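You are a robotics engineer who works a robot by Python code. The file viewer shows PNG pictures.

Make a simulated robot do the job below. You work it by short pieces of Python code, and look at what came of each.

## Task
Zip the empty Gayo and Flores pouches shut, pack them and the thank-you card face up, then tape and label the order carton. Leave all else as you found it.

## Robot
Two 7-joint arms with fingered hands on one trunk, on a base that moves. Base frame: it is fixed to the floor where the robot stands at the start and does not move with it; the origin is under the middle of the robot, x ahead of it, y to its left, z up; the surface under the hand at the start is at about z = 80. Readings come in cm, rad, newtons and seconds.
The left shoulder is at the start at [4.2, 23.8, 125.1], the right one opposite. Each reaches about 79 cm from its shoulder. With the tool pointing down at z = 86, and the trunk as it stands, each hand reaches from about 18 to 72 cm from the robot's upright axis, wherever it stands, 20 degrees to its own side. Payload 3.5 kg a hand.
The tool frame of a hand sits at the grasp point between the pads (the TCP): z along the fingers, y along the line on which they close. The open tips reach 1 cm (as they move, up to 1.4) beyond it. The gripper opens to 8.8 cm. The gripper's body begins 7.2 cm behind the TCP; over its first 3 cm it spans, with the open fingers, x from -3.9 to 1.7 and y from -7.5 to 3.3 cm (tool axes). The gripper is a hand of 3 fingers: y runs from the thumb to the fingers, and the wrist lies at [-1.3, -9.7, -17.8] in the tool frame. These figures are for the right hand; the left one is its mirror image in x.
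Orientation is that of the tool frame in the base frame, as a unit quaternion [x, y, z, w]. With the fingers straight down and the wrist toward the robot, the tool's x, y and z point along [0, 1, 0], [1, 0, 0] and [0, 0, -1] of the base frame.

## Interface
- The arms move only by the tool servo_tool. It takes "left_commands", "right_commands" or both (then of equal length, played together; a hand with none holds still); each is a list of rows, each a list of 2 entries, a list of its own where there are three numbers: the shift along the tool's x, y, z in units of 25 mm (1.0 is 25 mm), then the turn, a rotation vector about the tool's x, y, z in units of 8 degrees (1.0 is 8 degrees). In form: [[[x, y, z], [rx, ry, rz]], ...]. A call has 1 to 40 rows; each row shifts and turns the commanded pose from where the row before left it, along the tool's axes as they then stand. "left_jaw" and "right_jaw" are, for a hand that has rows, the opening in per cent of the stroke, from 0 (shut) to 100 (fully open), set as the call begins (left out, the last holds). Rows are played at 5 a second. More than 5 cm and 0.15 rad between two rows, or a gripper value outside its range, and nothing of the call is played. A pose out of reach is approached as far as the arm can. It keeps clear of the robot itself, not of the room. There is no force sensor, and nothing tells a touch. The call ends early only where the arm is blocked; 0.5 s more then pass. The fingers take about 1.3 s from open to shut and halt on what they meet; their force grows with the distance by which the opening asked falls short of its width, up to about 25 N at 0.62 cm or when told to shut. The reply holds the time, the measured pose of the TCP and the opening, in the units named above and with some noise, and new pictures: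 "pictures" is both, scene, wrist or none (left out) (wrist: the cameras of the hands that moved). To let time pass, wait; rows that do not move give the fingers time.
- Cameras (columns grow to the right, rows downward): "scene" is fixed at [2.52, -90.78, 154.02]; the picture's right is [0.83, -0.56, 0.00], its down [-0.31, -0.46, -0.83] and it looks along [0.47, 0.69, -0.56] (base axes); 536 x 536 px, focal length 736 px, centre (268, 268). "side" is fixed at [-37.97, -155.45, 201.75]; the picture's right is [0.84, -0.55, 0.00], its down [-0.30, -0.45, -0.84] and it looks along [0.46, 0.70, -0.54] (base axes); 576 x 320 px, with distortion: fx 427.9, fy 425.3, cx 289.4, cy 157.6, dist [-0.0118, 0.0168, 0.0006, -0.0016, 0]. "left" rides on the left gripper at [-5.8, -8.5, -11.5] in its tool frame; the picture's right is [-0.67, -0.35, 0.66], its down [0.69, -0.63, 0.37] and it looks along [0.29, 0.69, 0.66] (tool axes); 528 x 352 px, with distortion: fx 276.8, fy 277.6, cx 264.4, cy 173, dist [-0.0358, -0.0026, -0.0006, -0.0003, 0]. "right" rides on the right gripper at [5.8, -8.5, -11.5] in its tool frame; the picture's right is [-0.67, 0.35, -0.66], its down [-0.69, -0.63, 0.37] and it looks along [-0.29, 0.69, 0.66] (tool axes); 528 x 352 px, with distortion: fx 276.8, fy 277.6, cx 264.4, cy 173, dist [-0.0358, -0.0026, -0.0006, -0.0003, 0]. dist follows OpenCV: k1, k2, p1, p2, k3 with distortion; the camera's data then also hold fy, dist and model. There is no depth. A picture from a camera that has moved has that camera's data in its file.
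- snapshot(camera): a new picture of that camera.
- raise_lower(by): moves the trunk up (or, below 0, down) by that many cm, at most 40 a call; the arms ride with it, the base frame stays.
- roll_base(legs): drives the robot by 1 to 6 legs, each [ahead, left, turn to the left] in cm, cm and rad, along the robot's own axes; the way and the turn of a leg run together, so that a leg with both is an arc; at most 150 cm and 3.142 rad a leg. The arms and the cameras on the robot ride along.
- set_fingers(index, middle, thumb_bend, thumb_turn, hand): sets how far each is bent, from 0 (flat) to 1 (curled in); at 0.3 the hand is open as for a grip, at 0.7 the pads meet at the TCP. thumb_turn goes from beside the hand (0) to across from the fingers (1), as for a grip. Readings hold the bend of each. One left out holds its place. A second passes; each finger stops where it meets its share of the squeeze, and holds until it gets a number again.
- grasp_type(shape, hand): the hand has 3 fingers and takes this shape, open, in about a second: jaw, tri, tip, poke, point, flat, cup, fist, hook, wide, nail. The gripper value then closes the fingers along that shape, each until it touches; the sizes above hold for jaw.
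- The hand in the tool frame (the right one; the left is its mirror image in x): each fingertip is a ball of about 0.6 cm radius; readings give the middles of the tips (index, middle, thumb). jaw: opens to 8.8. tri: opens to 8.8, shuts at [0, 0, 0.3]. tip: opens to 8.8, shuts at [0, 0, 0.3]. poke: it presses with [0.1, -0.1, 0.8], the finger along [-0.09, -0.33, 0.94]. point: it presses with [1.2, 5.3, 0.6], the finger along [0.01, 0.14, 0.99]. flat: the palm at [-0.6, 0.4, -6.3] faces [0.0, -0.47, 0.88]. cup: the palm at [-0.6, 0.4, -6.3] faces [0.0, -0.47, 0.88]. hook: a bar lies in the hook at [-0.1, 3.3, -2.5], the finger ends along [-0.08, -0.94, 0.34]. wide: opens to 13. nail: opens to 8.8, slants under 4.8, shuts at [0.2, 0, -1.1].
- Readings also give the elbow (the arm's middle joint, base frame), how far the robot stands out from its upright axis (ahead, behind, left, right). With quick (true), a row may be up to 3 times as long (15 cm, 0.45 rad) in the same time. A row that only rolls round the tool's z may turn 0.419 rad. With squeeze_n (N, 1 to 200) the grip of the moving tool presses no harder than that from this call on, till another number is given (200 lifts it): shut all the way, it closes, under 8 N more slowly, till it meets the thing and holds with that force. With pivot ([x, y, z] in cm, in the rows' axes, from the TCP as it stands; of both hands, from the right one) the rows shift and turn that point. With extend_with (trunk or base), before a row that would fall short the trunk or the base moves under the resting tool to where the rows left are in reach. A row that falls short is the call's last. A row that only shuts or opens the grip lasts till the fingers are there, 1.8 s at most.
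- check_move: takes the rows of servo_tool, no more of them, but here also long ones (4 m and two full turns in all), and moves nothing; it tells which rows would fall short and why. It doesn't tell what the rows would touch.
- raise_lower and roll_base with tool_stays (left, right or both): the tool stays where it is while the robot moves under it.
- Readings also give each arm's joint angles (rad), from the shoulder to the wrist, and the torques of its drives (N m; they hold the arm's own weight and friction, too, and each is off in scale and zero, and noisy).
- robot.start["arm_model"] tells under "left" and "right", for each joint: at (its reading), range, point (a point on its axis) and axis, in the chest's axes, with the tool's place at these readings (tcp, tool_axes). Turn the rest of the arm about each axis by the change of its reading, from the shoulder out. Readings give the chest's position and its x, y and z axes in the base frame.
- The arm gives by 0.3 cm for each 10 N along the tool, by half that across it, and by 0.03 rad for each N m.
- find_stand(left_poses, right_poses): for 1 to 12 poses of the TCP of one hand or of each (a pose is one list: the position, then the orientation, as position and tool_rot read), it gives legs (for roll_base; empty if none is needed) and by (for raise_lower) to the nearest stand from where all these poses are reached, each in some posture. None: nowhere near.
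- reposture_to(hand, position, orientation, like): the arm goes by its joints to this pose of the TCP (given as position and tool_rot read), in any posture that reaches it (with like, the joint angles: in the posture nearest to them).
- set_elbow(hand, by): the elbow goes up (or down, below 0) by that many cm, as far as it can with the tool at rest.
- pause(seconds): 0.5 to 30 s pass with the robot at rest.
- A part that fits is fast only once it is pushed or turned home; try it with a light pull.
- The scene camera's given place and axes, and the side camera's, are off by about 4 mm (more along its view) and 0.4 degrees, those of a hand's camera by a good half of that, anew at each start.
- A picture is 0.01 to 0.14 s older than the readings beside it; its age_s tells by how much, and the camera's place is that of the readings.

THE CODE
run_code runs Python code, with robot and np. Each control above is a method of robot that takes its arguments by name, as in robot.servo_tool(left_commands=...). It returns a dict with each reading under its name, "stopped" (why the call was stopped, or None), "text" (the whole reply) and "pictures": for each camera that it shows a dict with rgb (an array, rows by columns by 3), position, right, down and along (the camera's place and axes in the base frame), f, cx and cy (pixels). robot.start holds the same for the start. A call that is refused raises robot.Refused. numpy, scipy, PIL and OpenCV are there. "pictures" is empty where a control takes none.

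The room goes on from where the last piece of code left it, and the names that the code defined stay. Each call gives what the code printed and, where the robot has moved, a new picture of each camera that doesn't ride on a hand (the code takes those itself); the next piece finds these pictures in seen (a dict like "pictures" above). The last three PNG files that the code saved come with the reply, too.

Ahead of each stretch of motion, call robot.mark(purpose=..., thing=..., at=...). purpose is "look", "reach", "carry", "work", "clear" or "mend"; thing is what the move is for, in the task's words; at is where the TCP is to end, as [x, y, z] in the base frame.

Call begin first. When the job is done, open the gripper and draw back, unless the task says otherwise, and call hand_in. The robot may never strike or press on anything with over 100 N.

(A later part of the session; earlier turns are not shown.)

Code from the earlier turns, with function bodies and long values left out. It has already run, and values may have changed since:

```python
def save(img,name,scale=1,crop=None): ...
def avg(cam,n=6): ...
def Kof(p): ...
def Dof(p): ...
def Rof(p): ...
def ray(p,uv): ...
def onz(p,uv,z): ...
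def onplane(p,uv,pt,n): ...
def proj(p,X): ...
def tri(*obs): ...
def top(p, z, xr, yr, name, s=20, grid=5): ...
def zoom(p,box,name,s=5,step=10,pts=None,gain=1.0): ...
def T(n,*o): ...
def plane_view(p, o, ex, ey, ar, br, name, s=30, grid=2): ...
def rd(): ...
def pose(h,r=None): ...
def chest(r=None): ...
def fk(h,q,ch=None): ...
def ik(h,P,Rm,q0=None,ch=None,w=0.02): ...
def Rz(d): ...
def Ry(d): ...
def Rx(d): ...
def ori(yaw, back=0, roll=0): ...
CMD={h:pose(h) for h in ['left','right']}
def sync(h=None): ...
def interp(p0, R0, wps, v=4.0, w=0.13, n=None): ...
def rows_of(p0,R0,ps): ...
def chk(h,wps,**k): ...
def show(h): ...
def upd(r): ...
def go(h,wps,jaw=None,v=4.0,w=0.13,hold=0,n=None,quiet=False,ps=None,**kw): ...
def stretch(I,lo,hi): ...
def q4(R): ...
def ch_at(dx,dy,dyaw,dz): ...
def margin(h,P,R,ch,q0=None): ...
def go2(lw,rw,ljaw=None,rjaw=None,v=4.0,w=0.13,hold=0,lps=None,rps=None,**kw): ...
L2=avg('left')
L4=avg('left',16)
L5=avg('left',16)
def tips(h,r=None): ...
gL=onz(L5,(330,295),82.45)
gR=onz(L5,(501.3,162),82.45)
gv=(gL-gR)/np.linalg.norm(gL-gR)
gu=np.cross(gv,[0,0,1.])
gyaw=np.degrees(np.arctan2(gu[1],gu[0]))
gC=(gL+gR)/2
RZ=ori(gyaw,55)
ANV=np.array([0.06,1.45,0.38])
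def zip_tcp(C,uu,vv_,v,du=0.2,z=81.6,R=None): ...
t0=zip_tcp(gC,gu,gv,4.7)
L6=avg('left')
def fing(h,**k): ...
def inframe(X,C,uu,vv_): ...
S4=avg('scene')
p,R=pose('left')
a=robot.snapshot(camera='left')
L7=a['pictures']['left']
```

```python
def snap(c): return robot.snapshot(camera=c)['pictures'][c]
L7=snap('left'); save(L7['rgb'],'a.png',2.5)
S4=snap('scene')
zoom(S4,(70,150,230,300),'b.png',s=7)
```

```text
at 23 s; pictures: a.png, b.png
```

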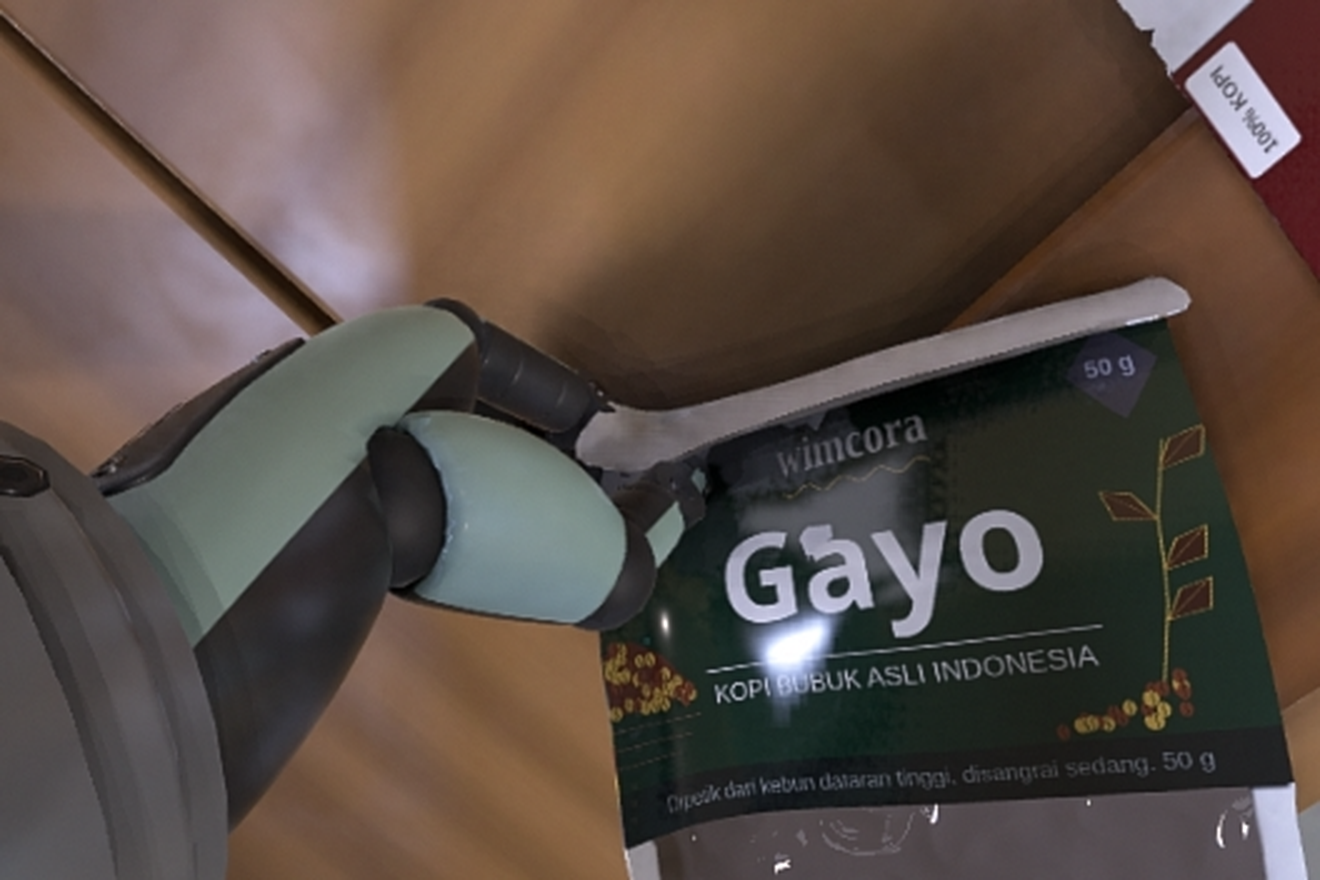

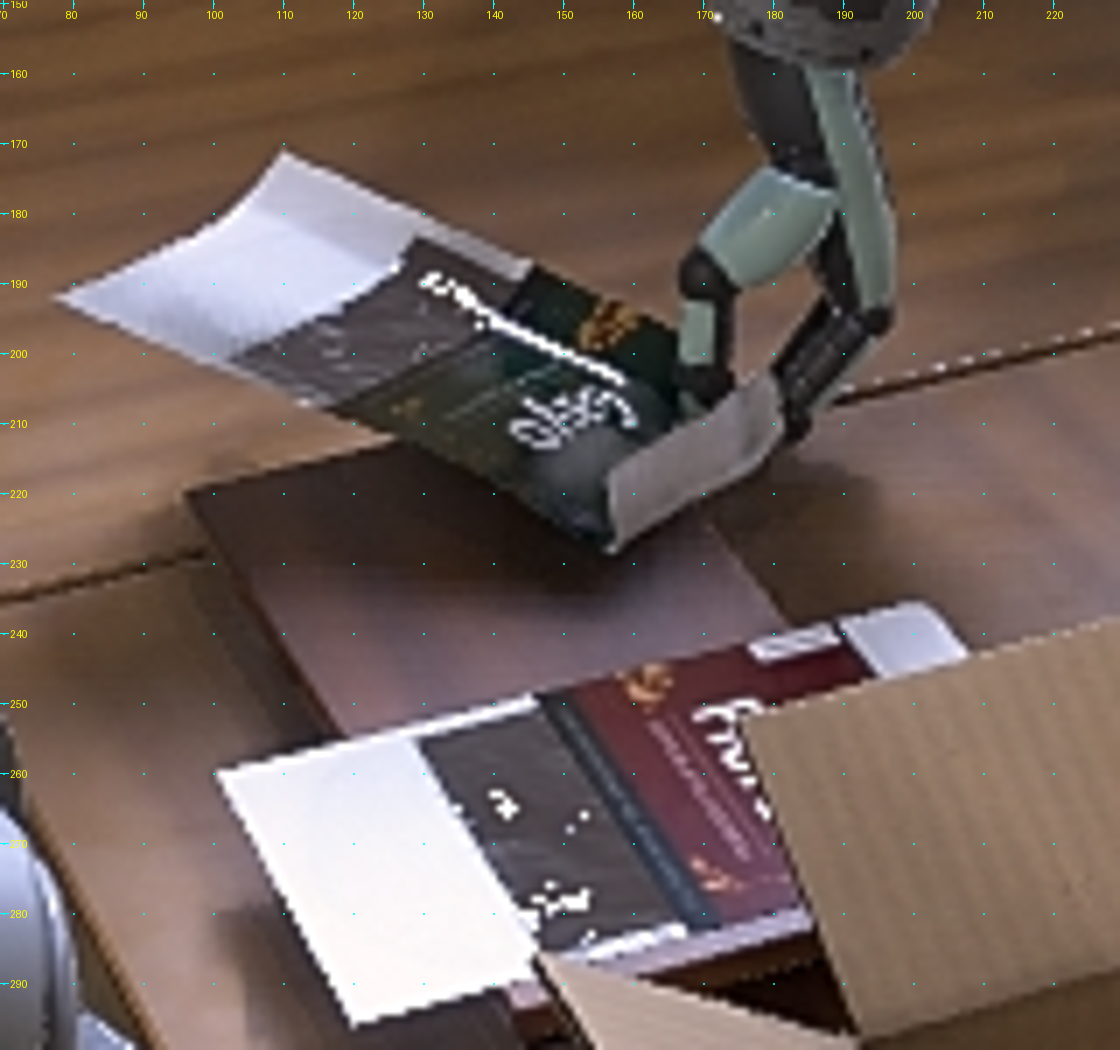

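```python
robot.mark(purpose='mend',thing='Gayo pouch',at=t0.tolist())
go('left',[(CMD['left'][0]+[0,0,0.01],None)],jaw=0,squeeze_n=6,hold=3)
L7=snap('left'); save(L7['rgb'],'a.png',2.5)
S4=snap('scene')
zoom(S4,(50,150,230,300),'b.png',s=7)
```

```text
left t 23.6 pos [57.37 26.81 82.92] err [ 0.12 -0.13 -0.1 ] rot err deg [-0.11 -0.2   0.22] w 0.56 bend [0.62, 0.67, 0.75, 1.0] tips [[-0.48, 1.47, 0.4], [0.85, 0.91, 0.43], [-0.13, 0.25, -0.15]] 
  q [1.065, 1.347, -1.138, 1.564, 2.26, -1.871, 1.059] tq [7.86, 8.73, 3.46, 0.81, 0.55, -0.73, -0.11] elbow [41.79, 40.03, 110.01] stopped None
at 25 s; pictures: scene, side, a.png, b.png
```

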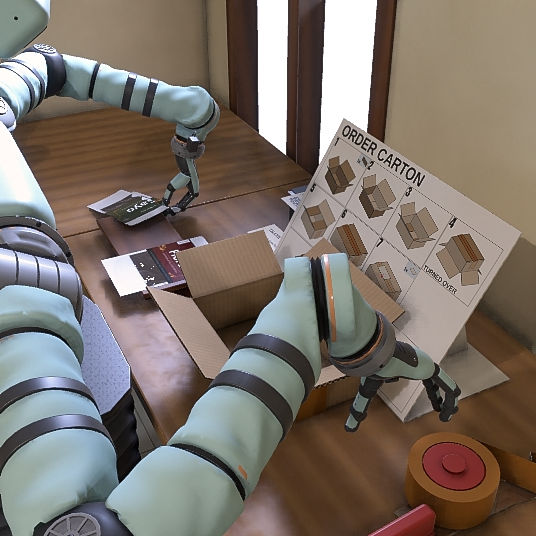

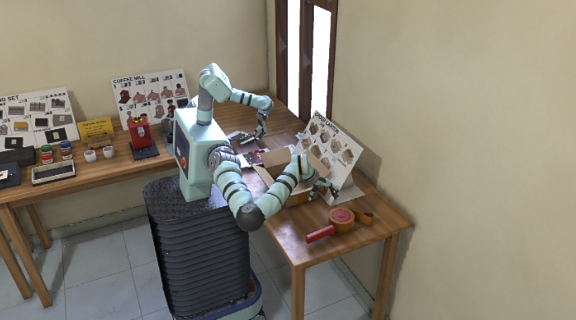

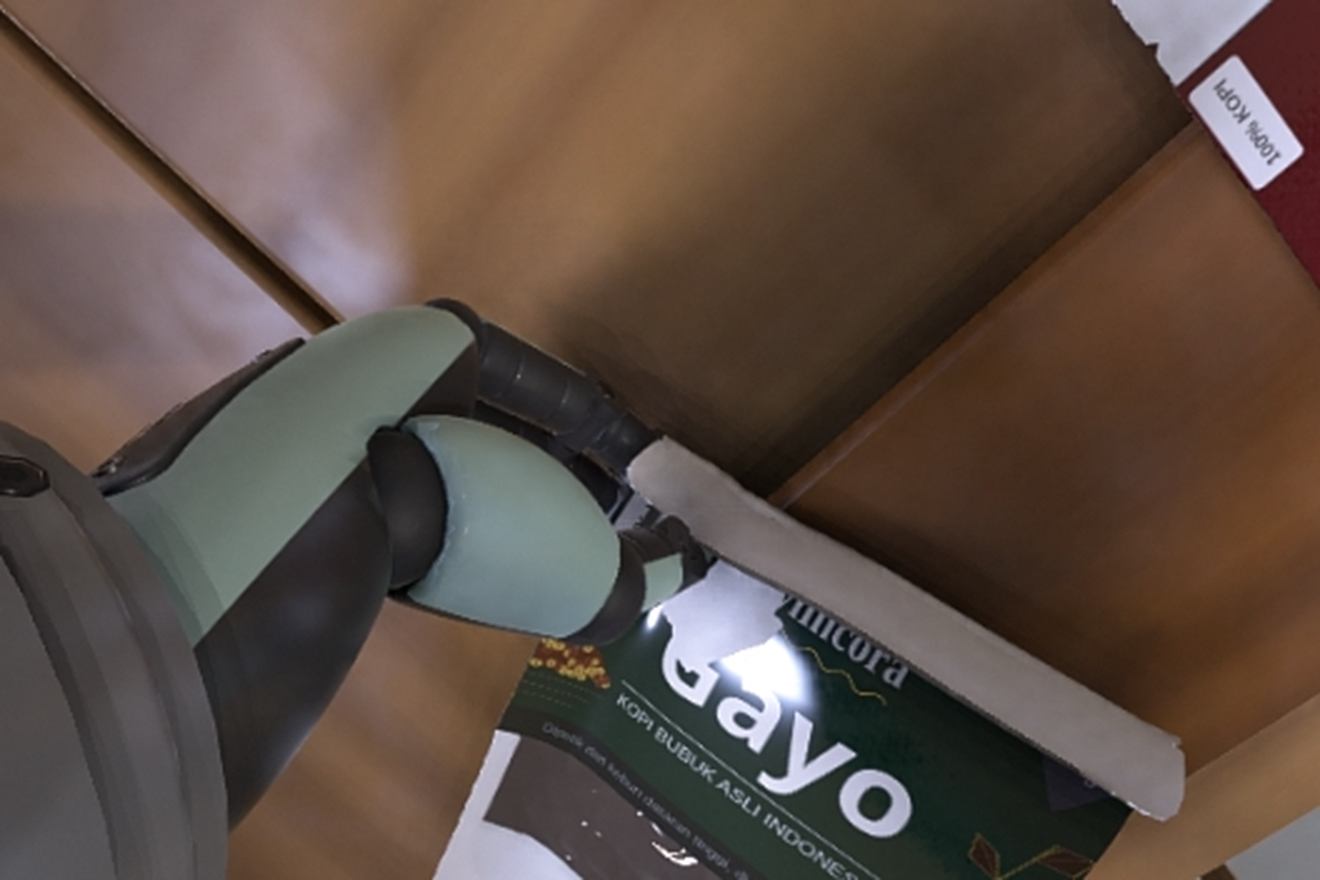

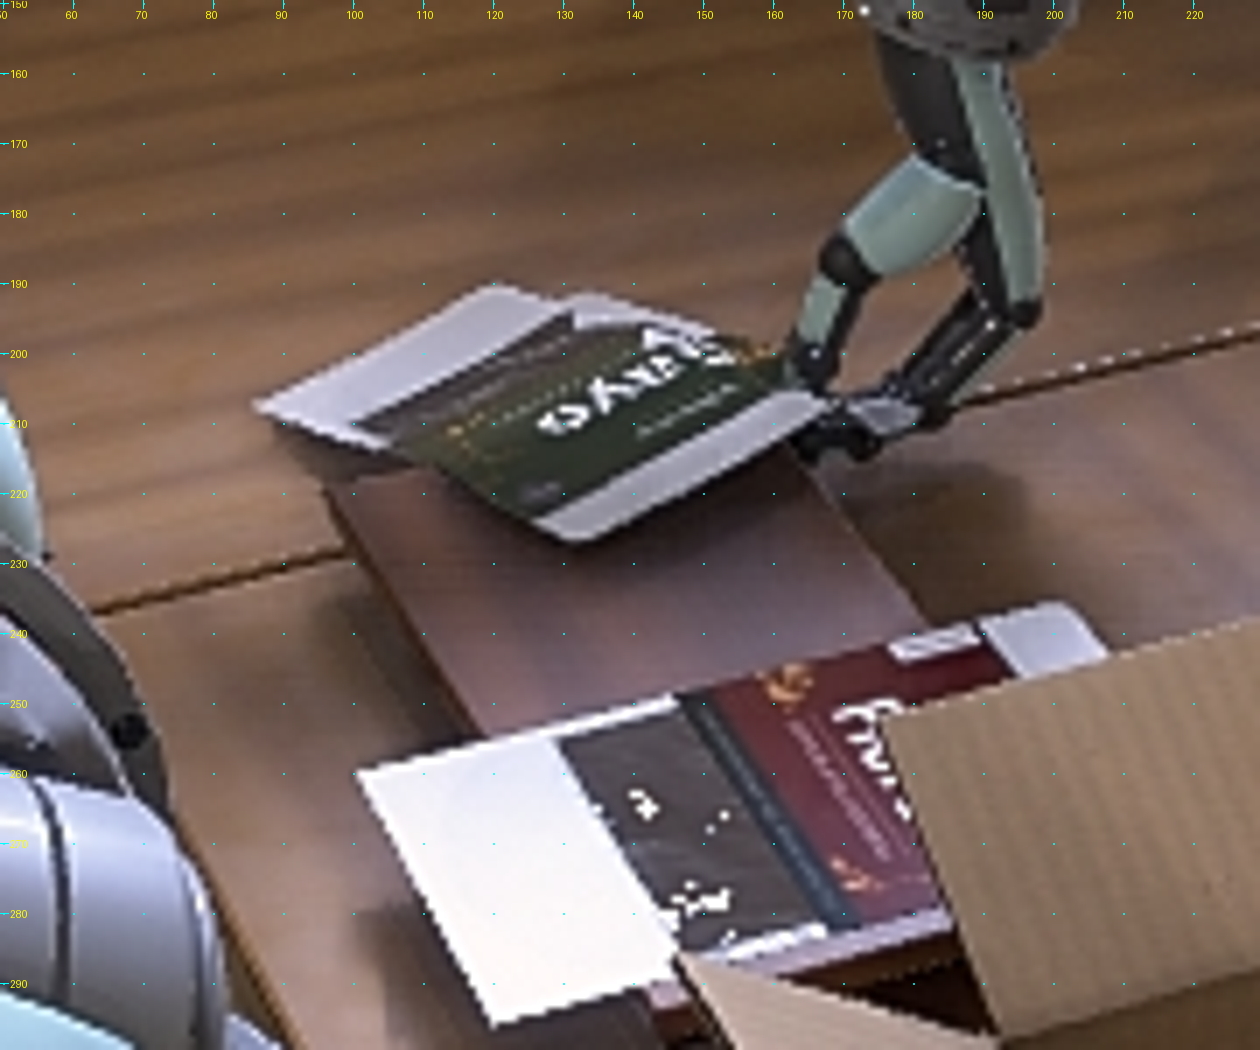

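```python
L7=snap('left'); save(L7['rgb'],'a.png',2.5)
S4=snap('scene')
zoom(S4,(50,150,230,300),'b.png',s=7)
```

```text
at 28 s; pictures: a.png, b.png
```

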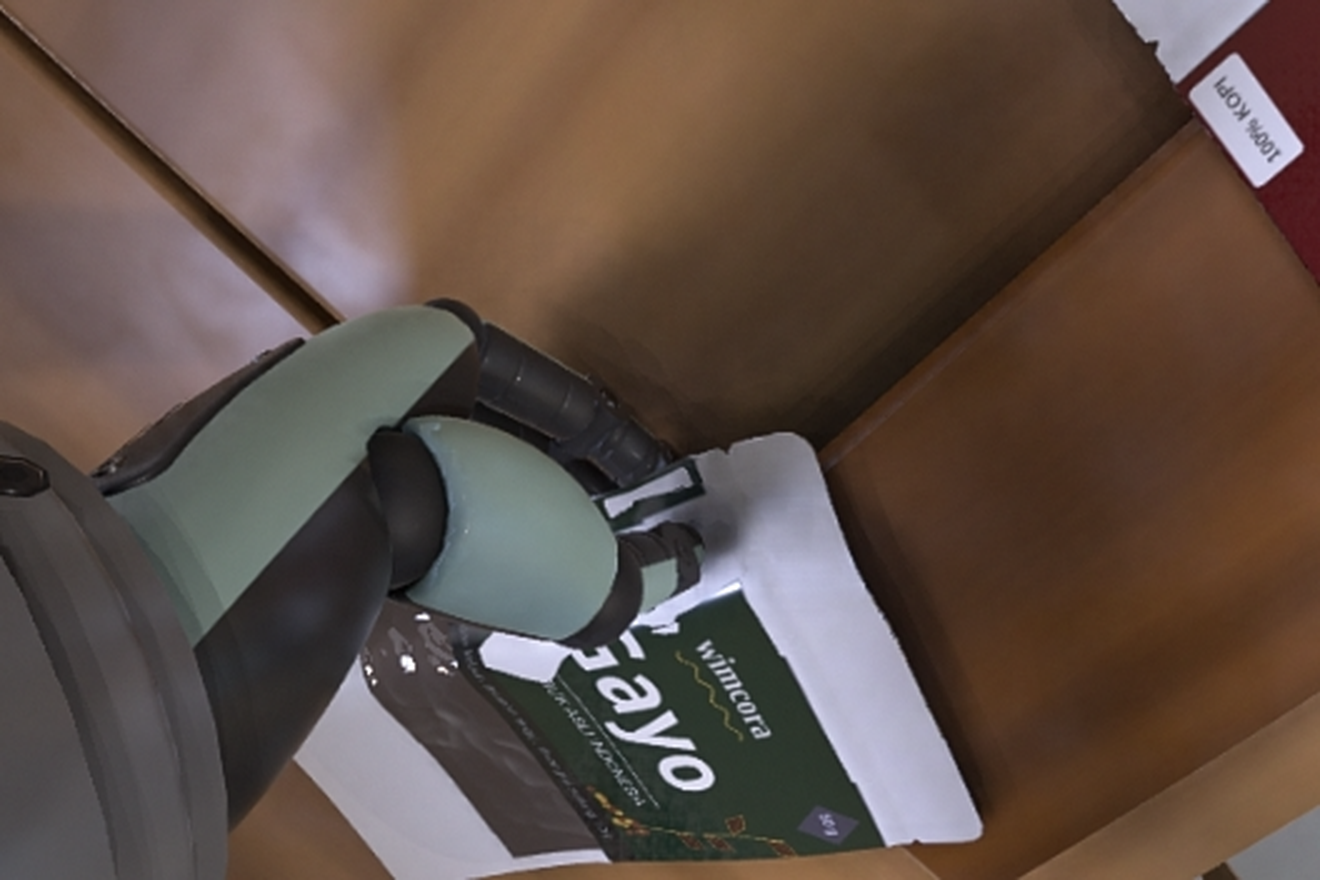

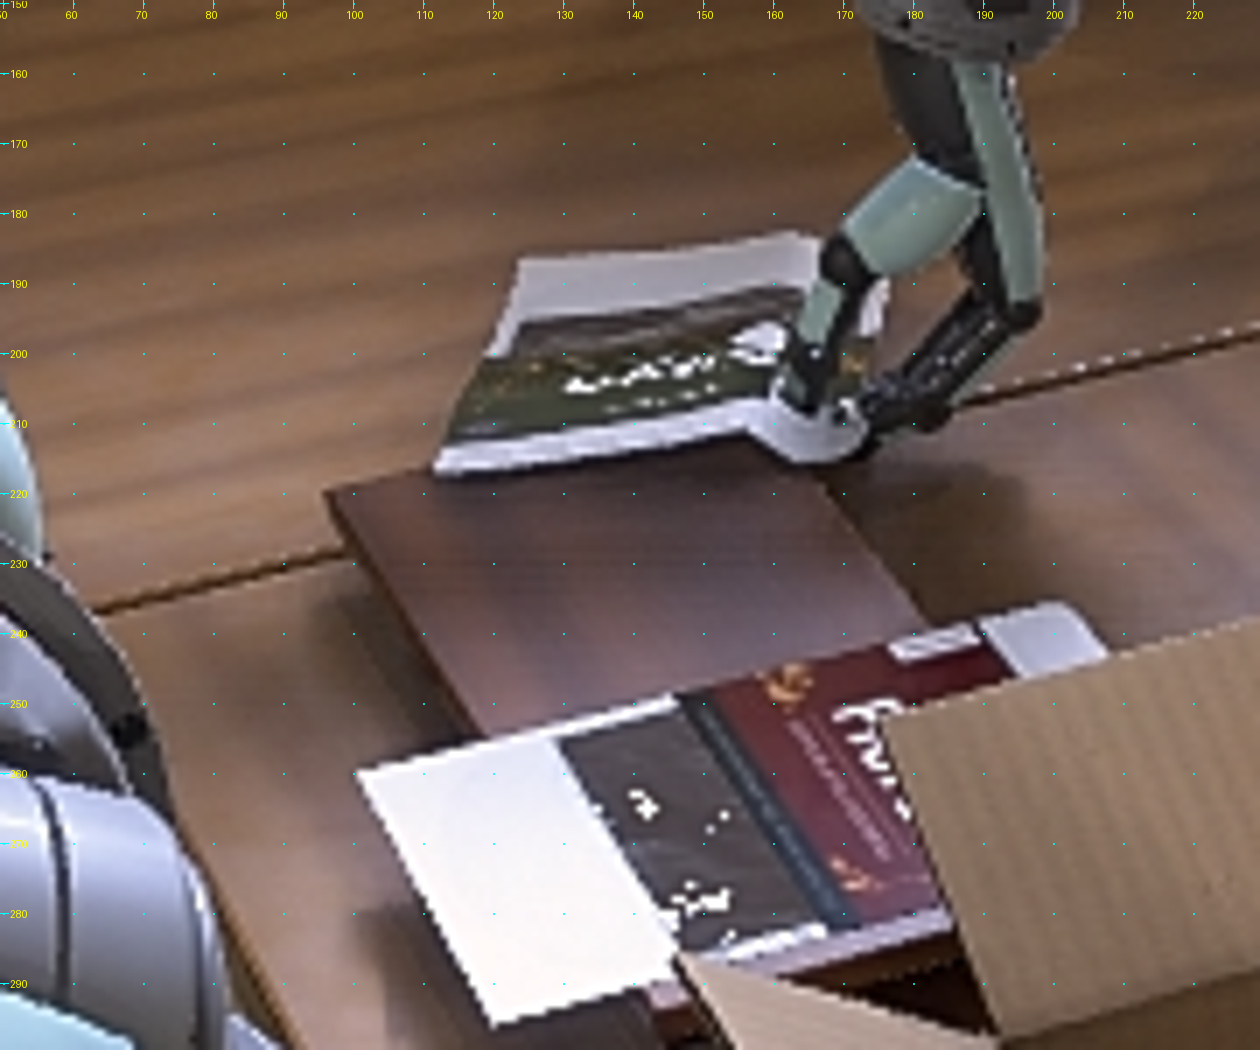

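```python
p0=CMD['left'][0].copy()
go('left',[(p0+[0.5,0,3],RZ,1.5),(p0+[0.5,-1,5],ori(gyaw+80,50))],w=0.14)
L7=snap('left'); save(L7['rgb'],'a.png',2.5)
S4=snap('scene')
zoom(S4,(50,130,230,300),'b.png',s=7)
```

```text
left t 33.3 pos [57.54 25.99 88.09] err [-0.21  0.05  0.07] rot err deg [-0.04 -0.07  0.08] w 0.15 bend [0.7, 0.71, 0.7, 1.0] tips [[-0.56, 0.82, 0.25], [0.92, 0.46, 0.29], [-0.08, 0.1, 0.11]] 
  q [1.026, 1.744, -1.175, 1.871, 2.299, -1.337, 2.091] tq [6.69, 9.35, 5.36, -0.71, 0.11, 0.12, 0.01] elbow [33.87, 44.37, 117.85] stopped None
at 34 s; pictures: scene, side, a.png, b.png
```

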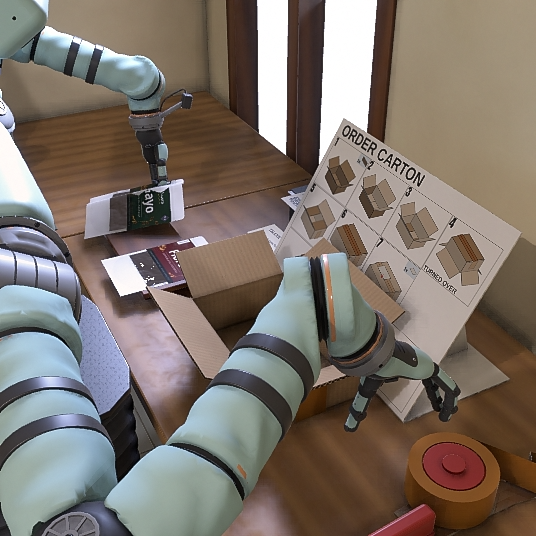

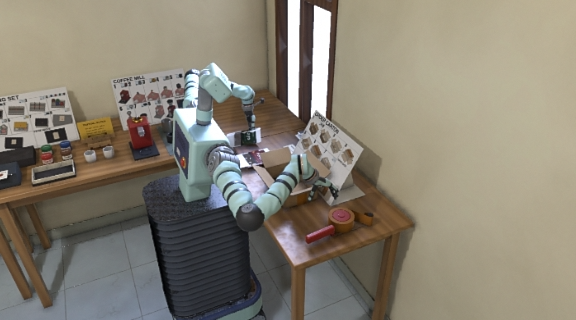

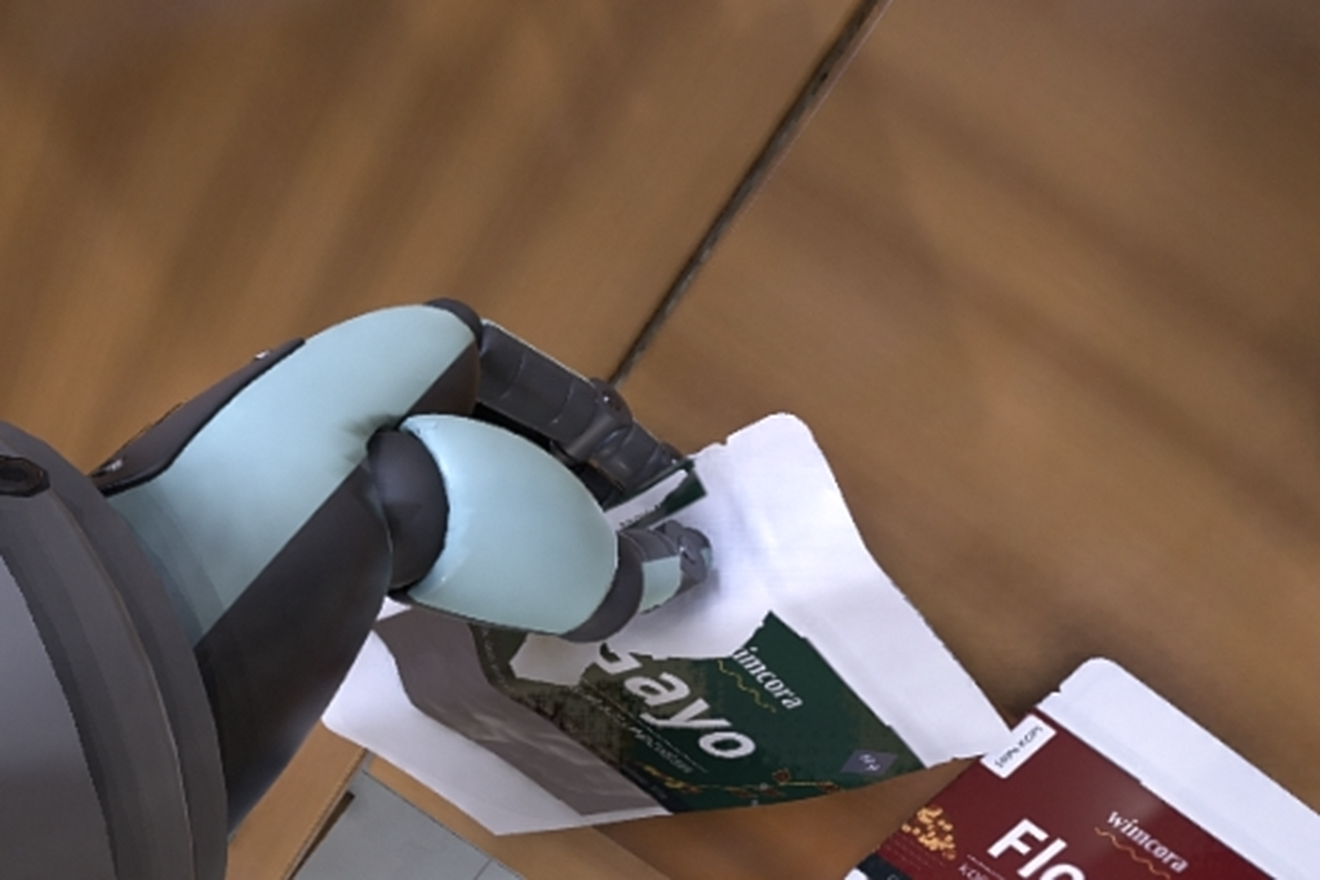

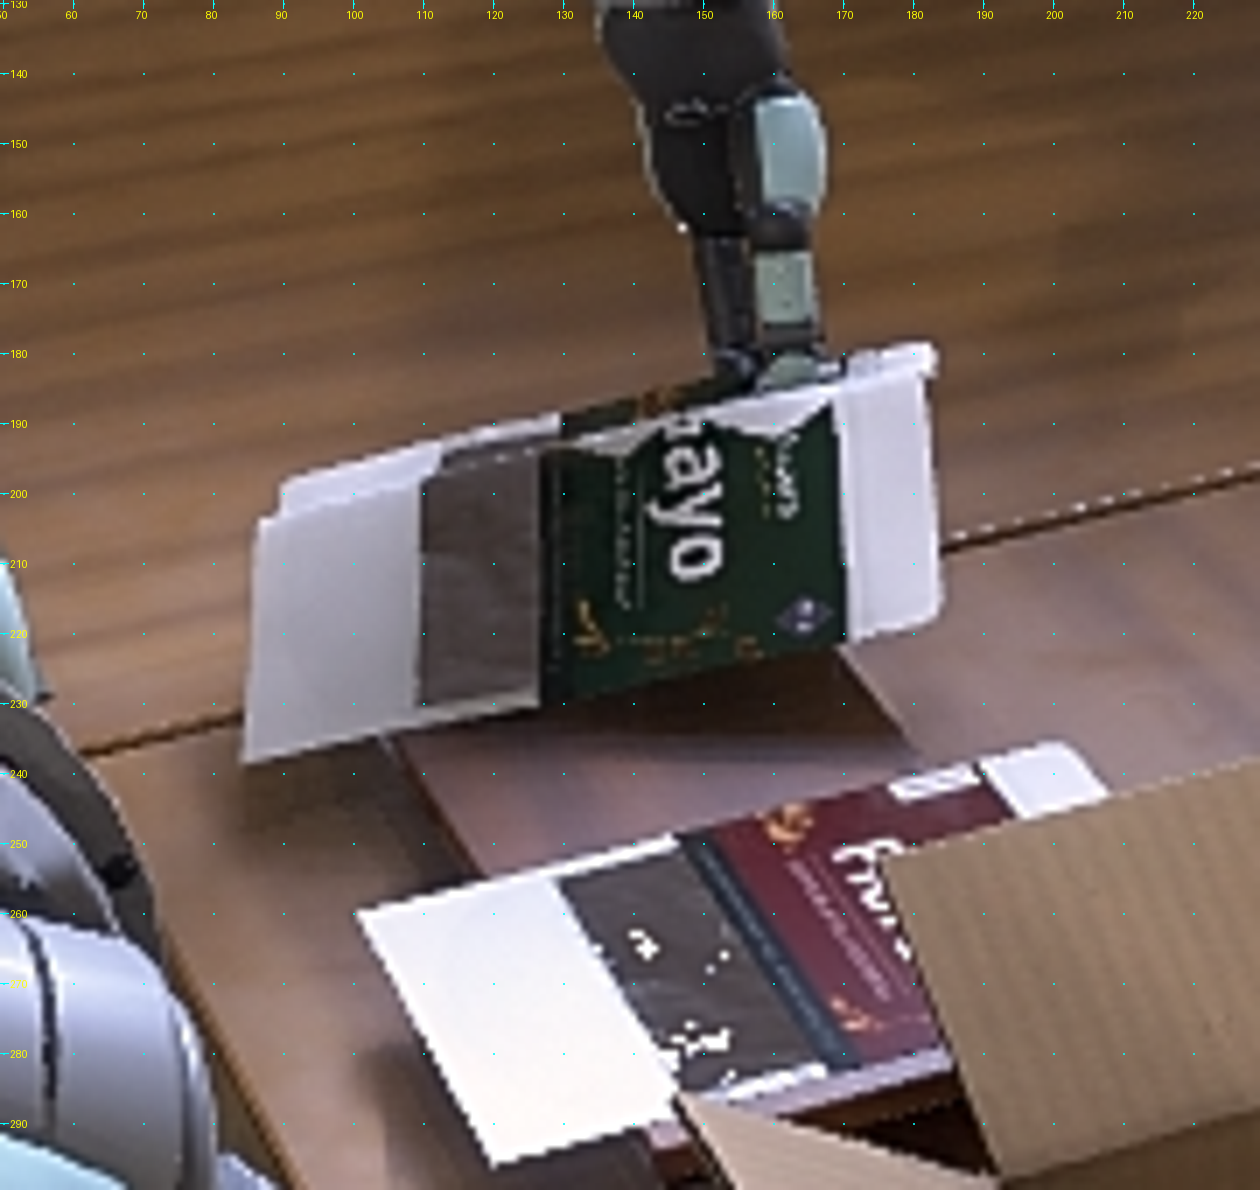

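```python
L8=snap('left'); S5=snap('scene')
zoom(L8,(120,150,430,345),'a.png',s=4)
zoom(S5,(70,165,200,250),'b.png',s=9,step=5)
```

```text
at 37 s; pictures: a.png, b.png
```

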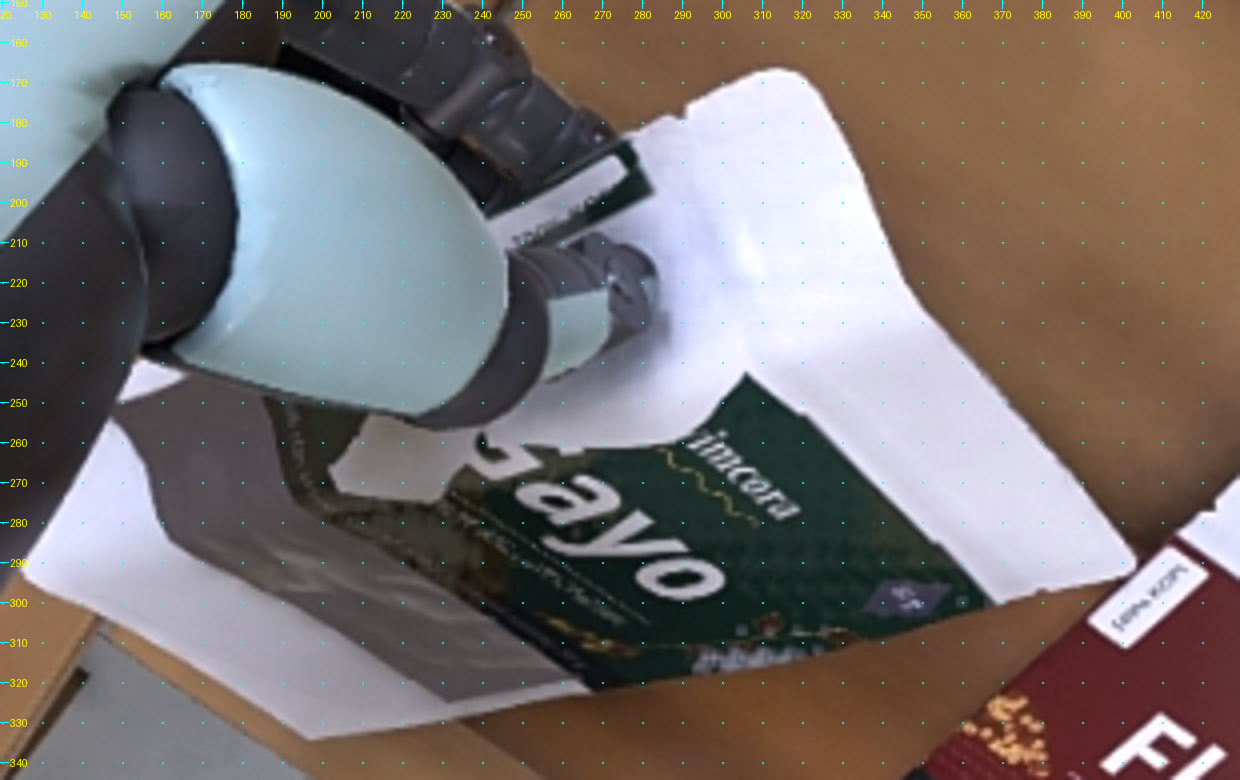

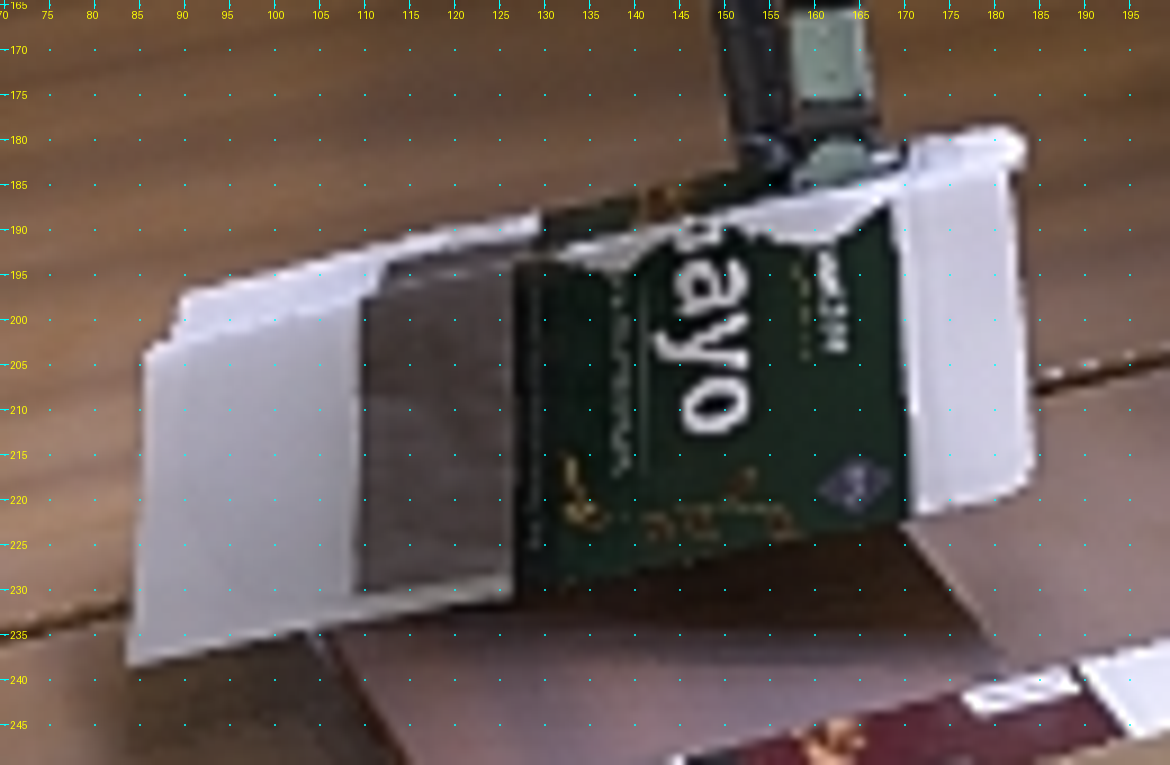

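```python
a1=T('white R',(L8,(369,300.5)),(S5,(170.7,222)))
a2=T('bottom R',(L8,(197,334.5)),(S5,(83.7,238.5)))
a3=T('band R',(L8,(268,322.5)),(S5,(126.3,231)))
a4=T('top L',(L8,(317,166)),(S5,(183,178.7)))
a5=T('white L',(L8,(276,184)),(S5,(170.3,180.5)))
print(np.degrees(np.arctan2(*(a1-a2)[[1,0]])),np.linalg.norm(a1-a2), pose('left')[0], tips('left'))
print('rack',onz(S5,(95.5,219.7),81.8),onz(L2,(343,103),82.25),onz(L4,(313.5,224.3),82.25),onz(L4,(407,306),82.25))
```

```text
white R [54.42 17.3  84.74] [0.1 0.1]
bottom R [40.54 26.51 81.41] [0.2 0.2]
band R [47.28 21.87 83.03] [0.19 0.19]
top L [61.77 25.57 88.12] [0.16 0.16]
white L [59.76 26.97 87.74] [0.1 0.1]
-33.57901226767944 16.994329271420238 [57.54 25.99 88.09] [[58.17 26.16 87.3 ]
 [56.68 26.31 87.55]
 [57.61 25.95 87.94]]
rack [45.03 30.87 81.8 ] [44.97 30.77 82.25] [56.94 29.14 82.25] [44.74 30.29 82.25]
at 37 s; pictures: none, as the robot has not moved
```

```python
def G(u_,v_,z): 
    q=gC+gu*u_+gv*v_; q[2]=z; return q
R101=ori(gyaw+107,55)
wp=[(G(-3.0,6.0,89.5),ori(gyaw+100,52),1.5),(G(-4.0,7.0,88),R101,1.5),(G(-4.2,7.9,85),R101,1.0)]
chk('left',wp)
go('left',wp,w=0.1)
L9=snap('left'); save(L9['rgb'],'a.png',2.5)
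S5=snap('scene'); zoom(S5,(50,150,230,300),'b.png',s=7)
```

```text
every row is in reach
left fingertips at the last pose, as now bent (base frame): [[54.0, 31.0, 84.2], [52.7, 30.5, 84.4], [53.6, 30.6, 84.9]]
left t 41.9 pos [53.69 30.67 85.04] err [-0.05  0.08  0.04] rot err deg [ 0.2   0.2  -0.21] w 0.15 bend [0.7, 0.71, 0.7, 1.0] tips [[-0.56, 0.82, 0.25], [0.88, 0.56, 0.21], [-0.08, 0.1, 0.11]] 
  q [0.85, 1.95, -1.304, 1.986, 2.32, -0.874, 2.105] tq [4.97, 10.87, 4.27, -0.61, -0.06, 0.15, 0.06] elbow [28.82, 44.96, 121.23] stopped None
at 43 s; pictures: scene, side, a.png, b.png
```

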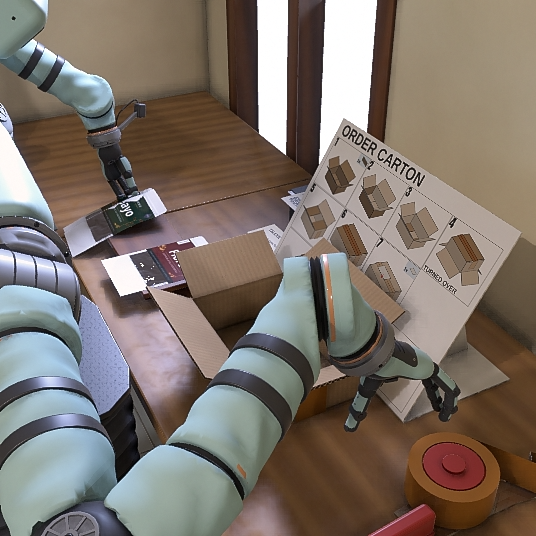

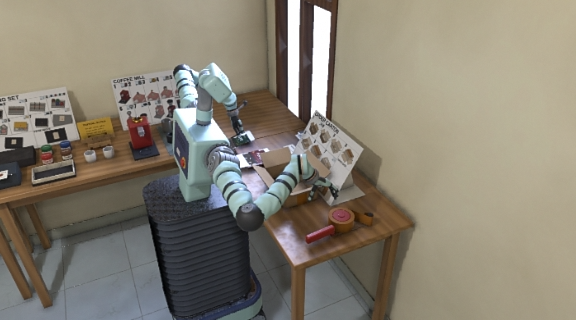

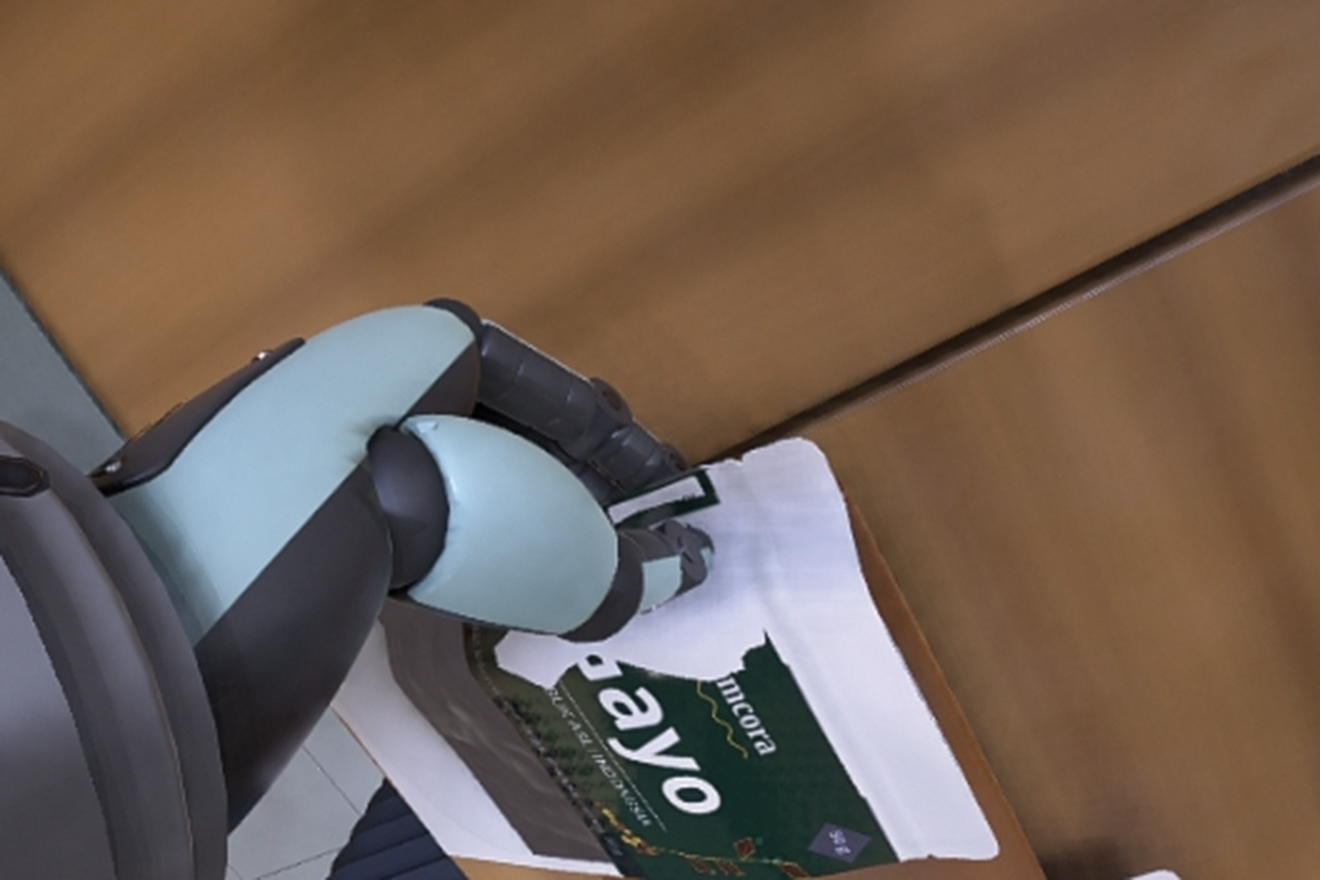

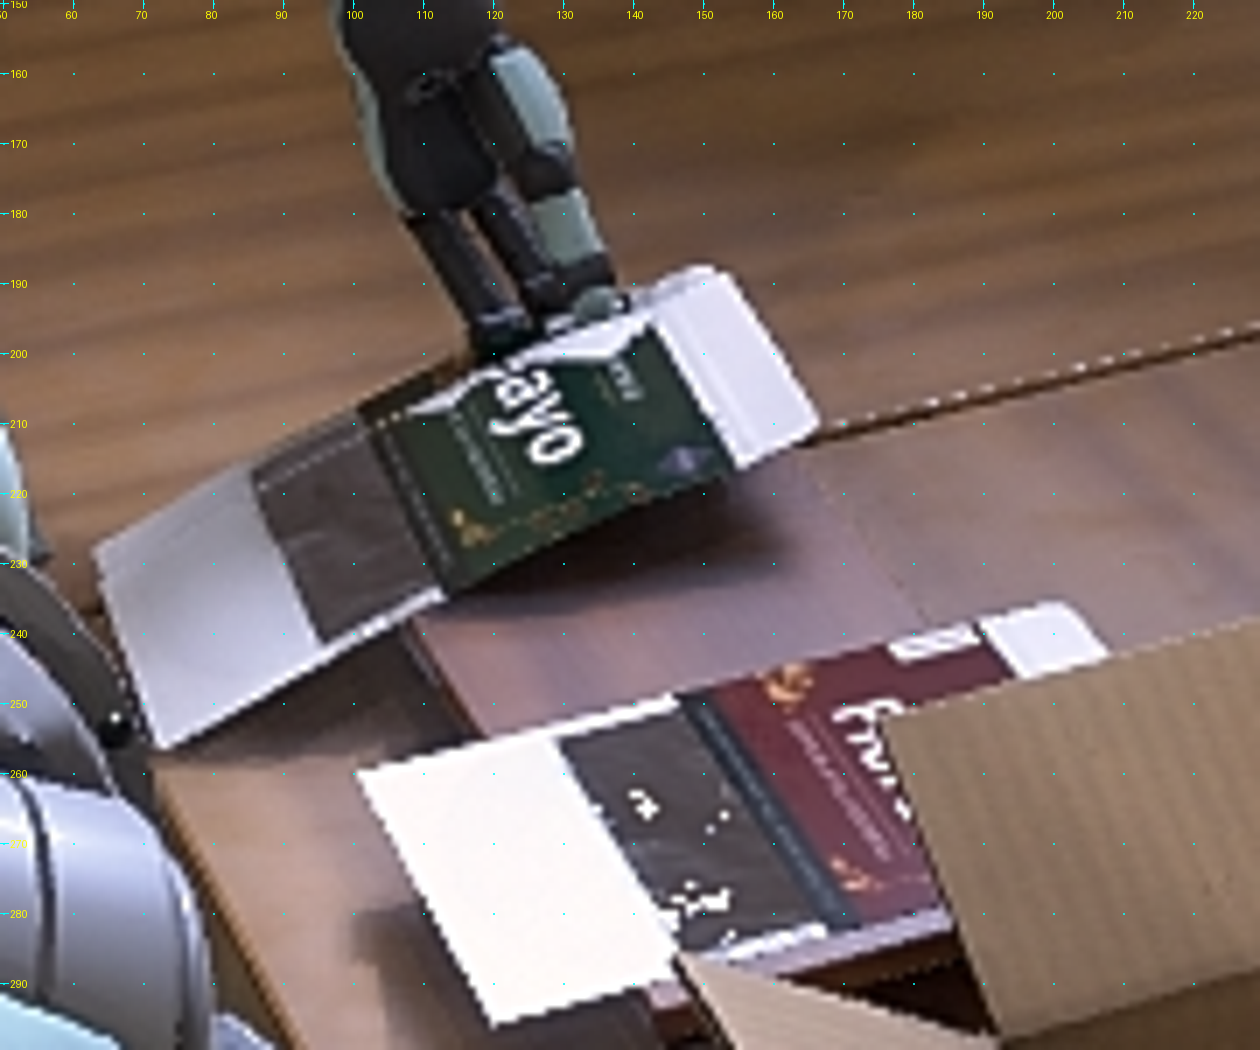

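```python
go('left',[(G(-3.4,8.0,83.3),R101,0.7)])
L9=snap('left'); save(L9['rgb'],'a.png',2.5)
S5=snap('scene'); zoom(S5,(50,150,230,300),'b.png',s=7)
```

```text
left t 44.0 pos [54.32 30.69 83.32] err [-0.22  0.09  0.02] rot err deg [ 0.2   0.2  -0.21] w 0.15 bend [0.7, 0.71, 0.7, 1.0] tips [[-0.56, 0.82, 0.25], [0.88, 0.56, 0.21], [-0.08, 0.1, 0.11]] 
  q [0.836, 1.895, -1.307, 1.943, 2.292, -0.857, 2.105] tq [5.45, 10.79, 4.46, -0.44, -0.03, 0.11, 0.06] elbow [29.99, 44.93, 119.81] stopped None
at 44 s; pictures: scene, side, a.png, b.png
```

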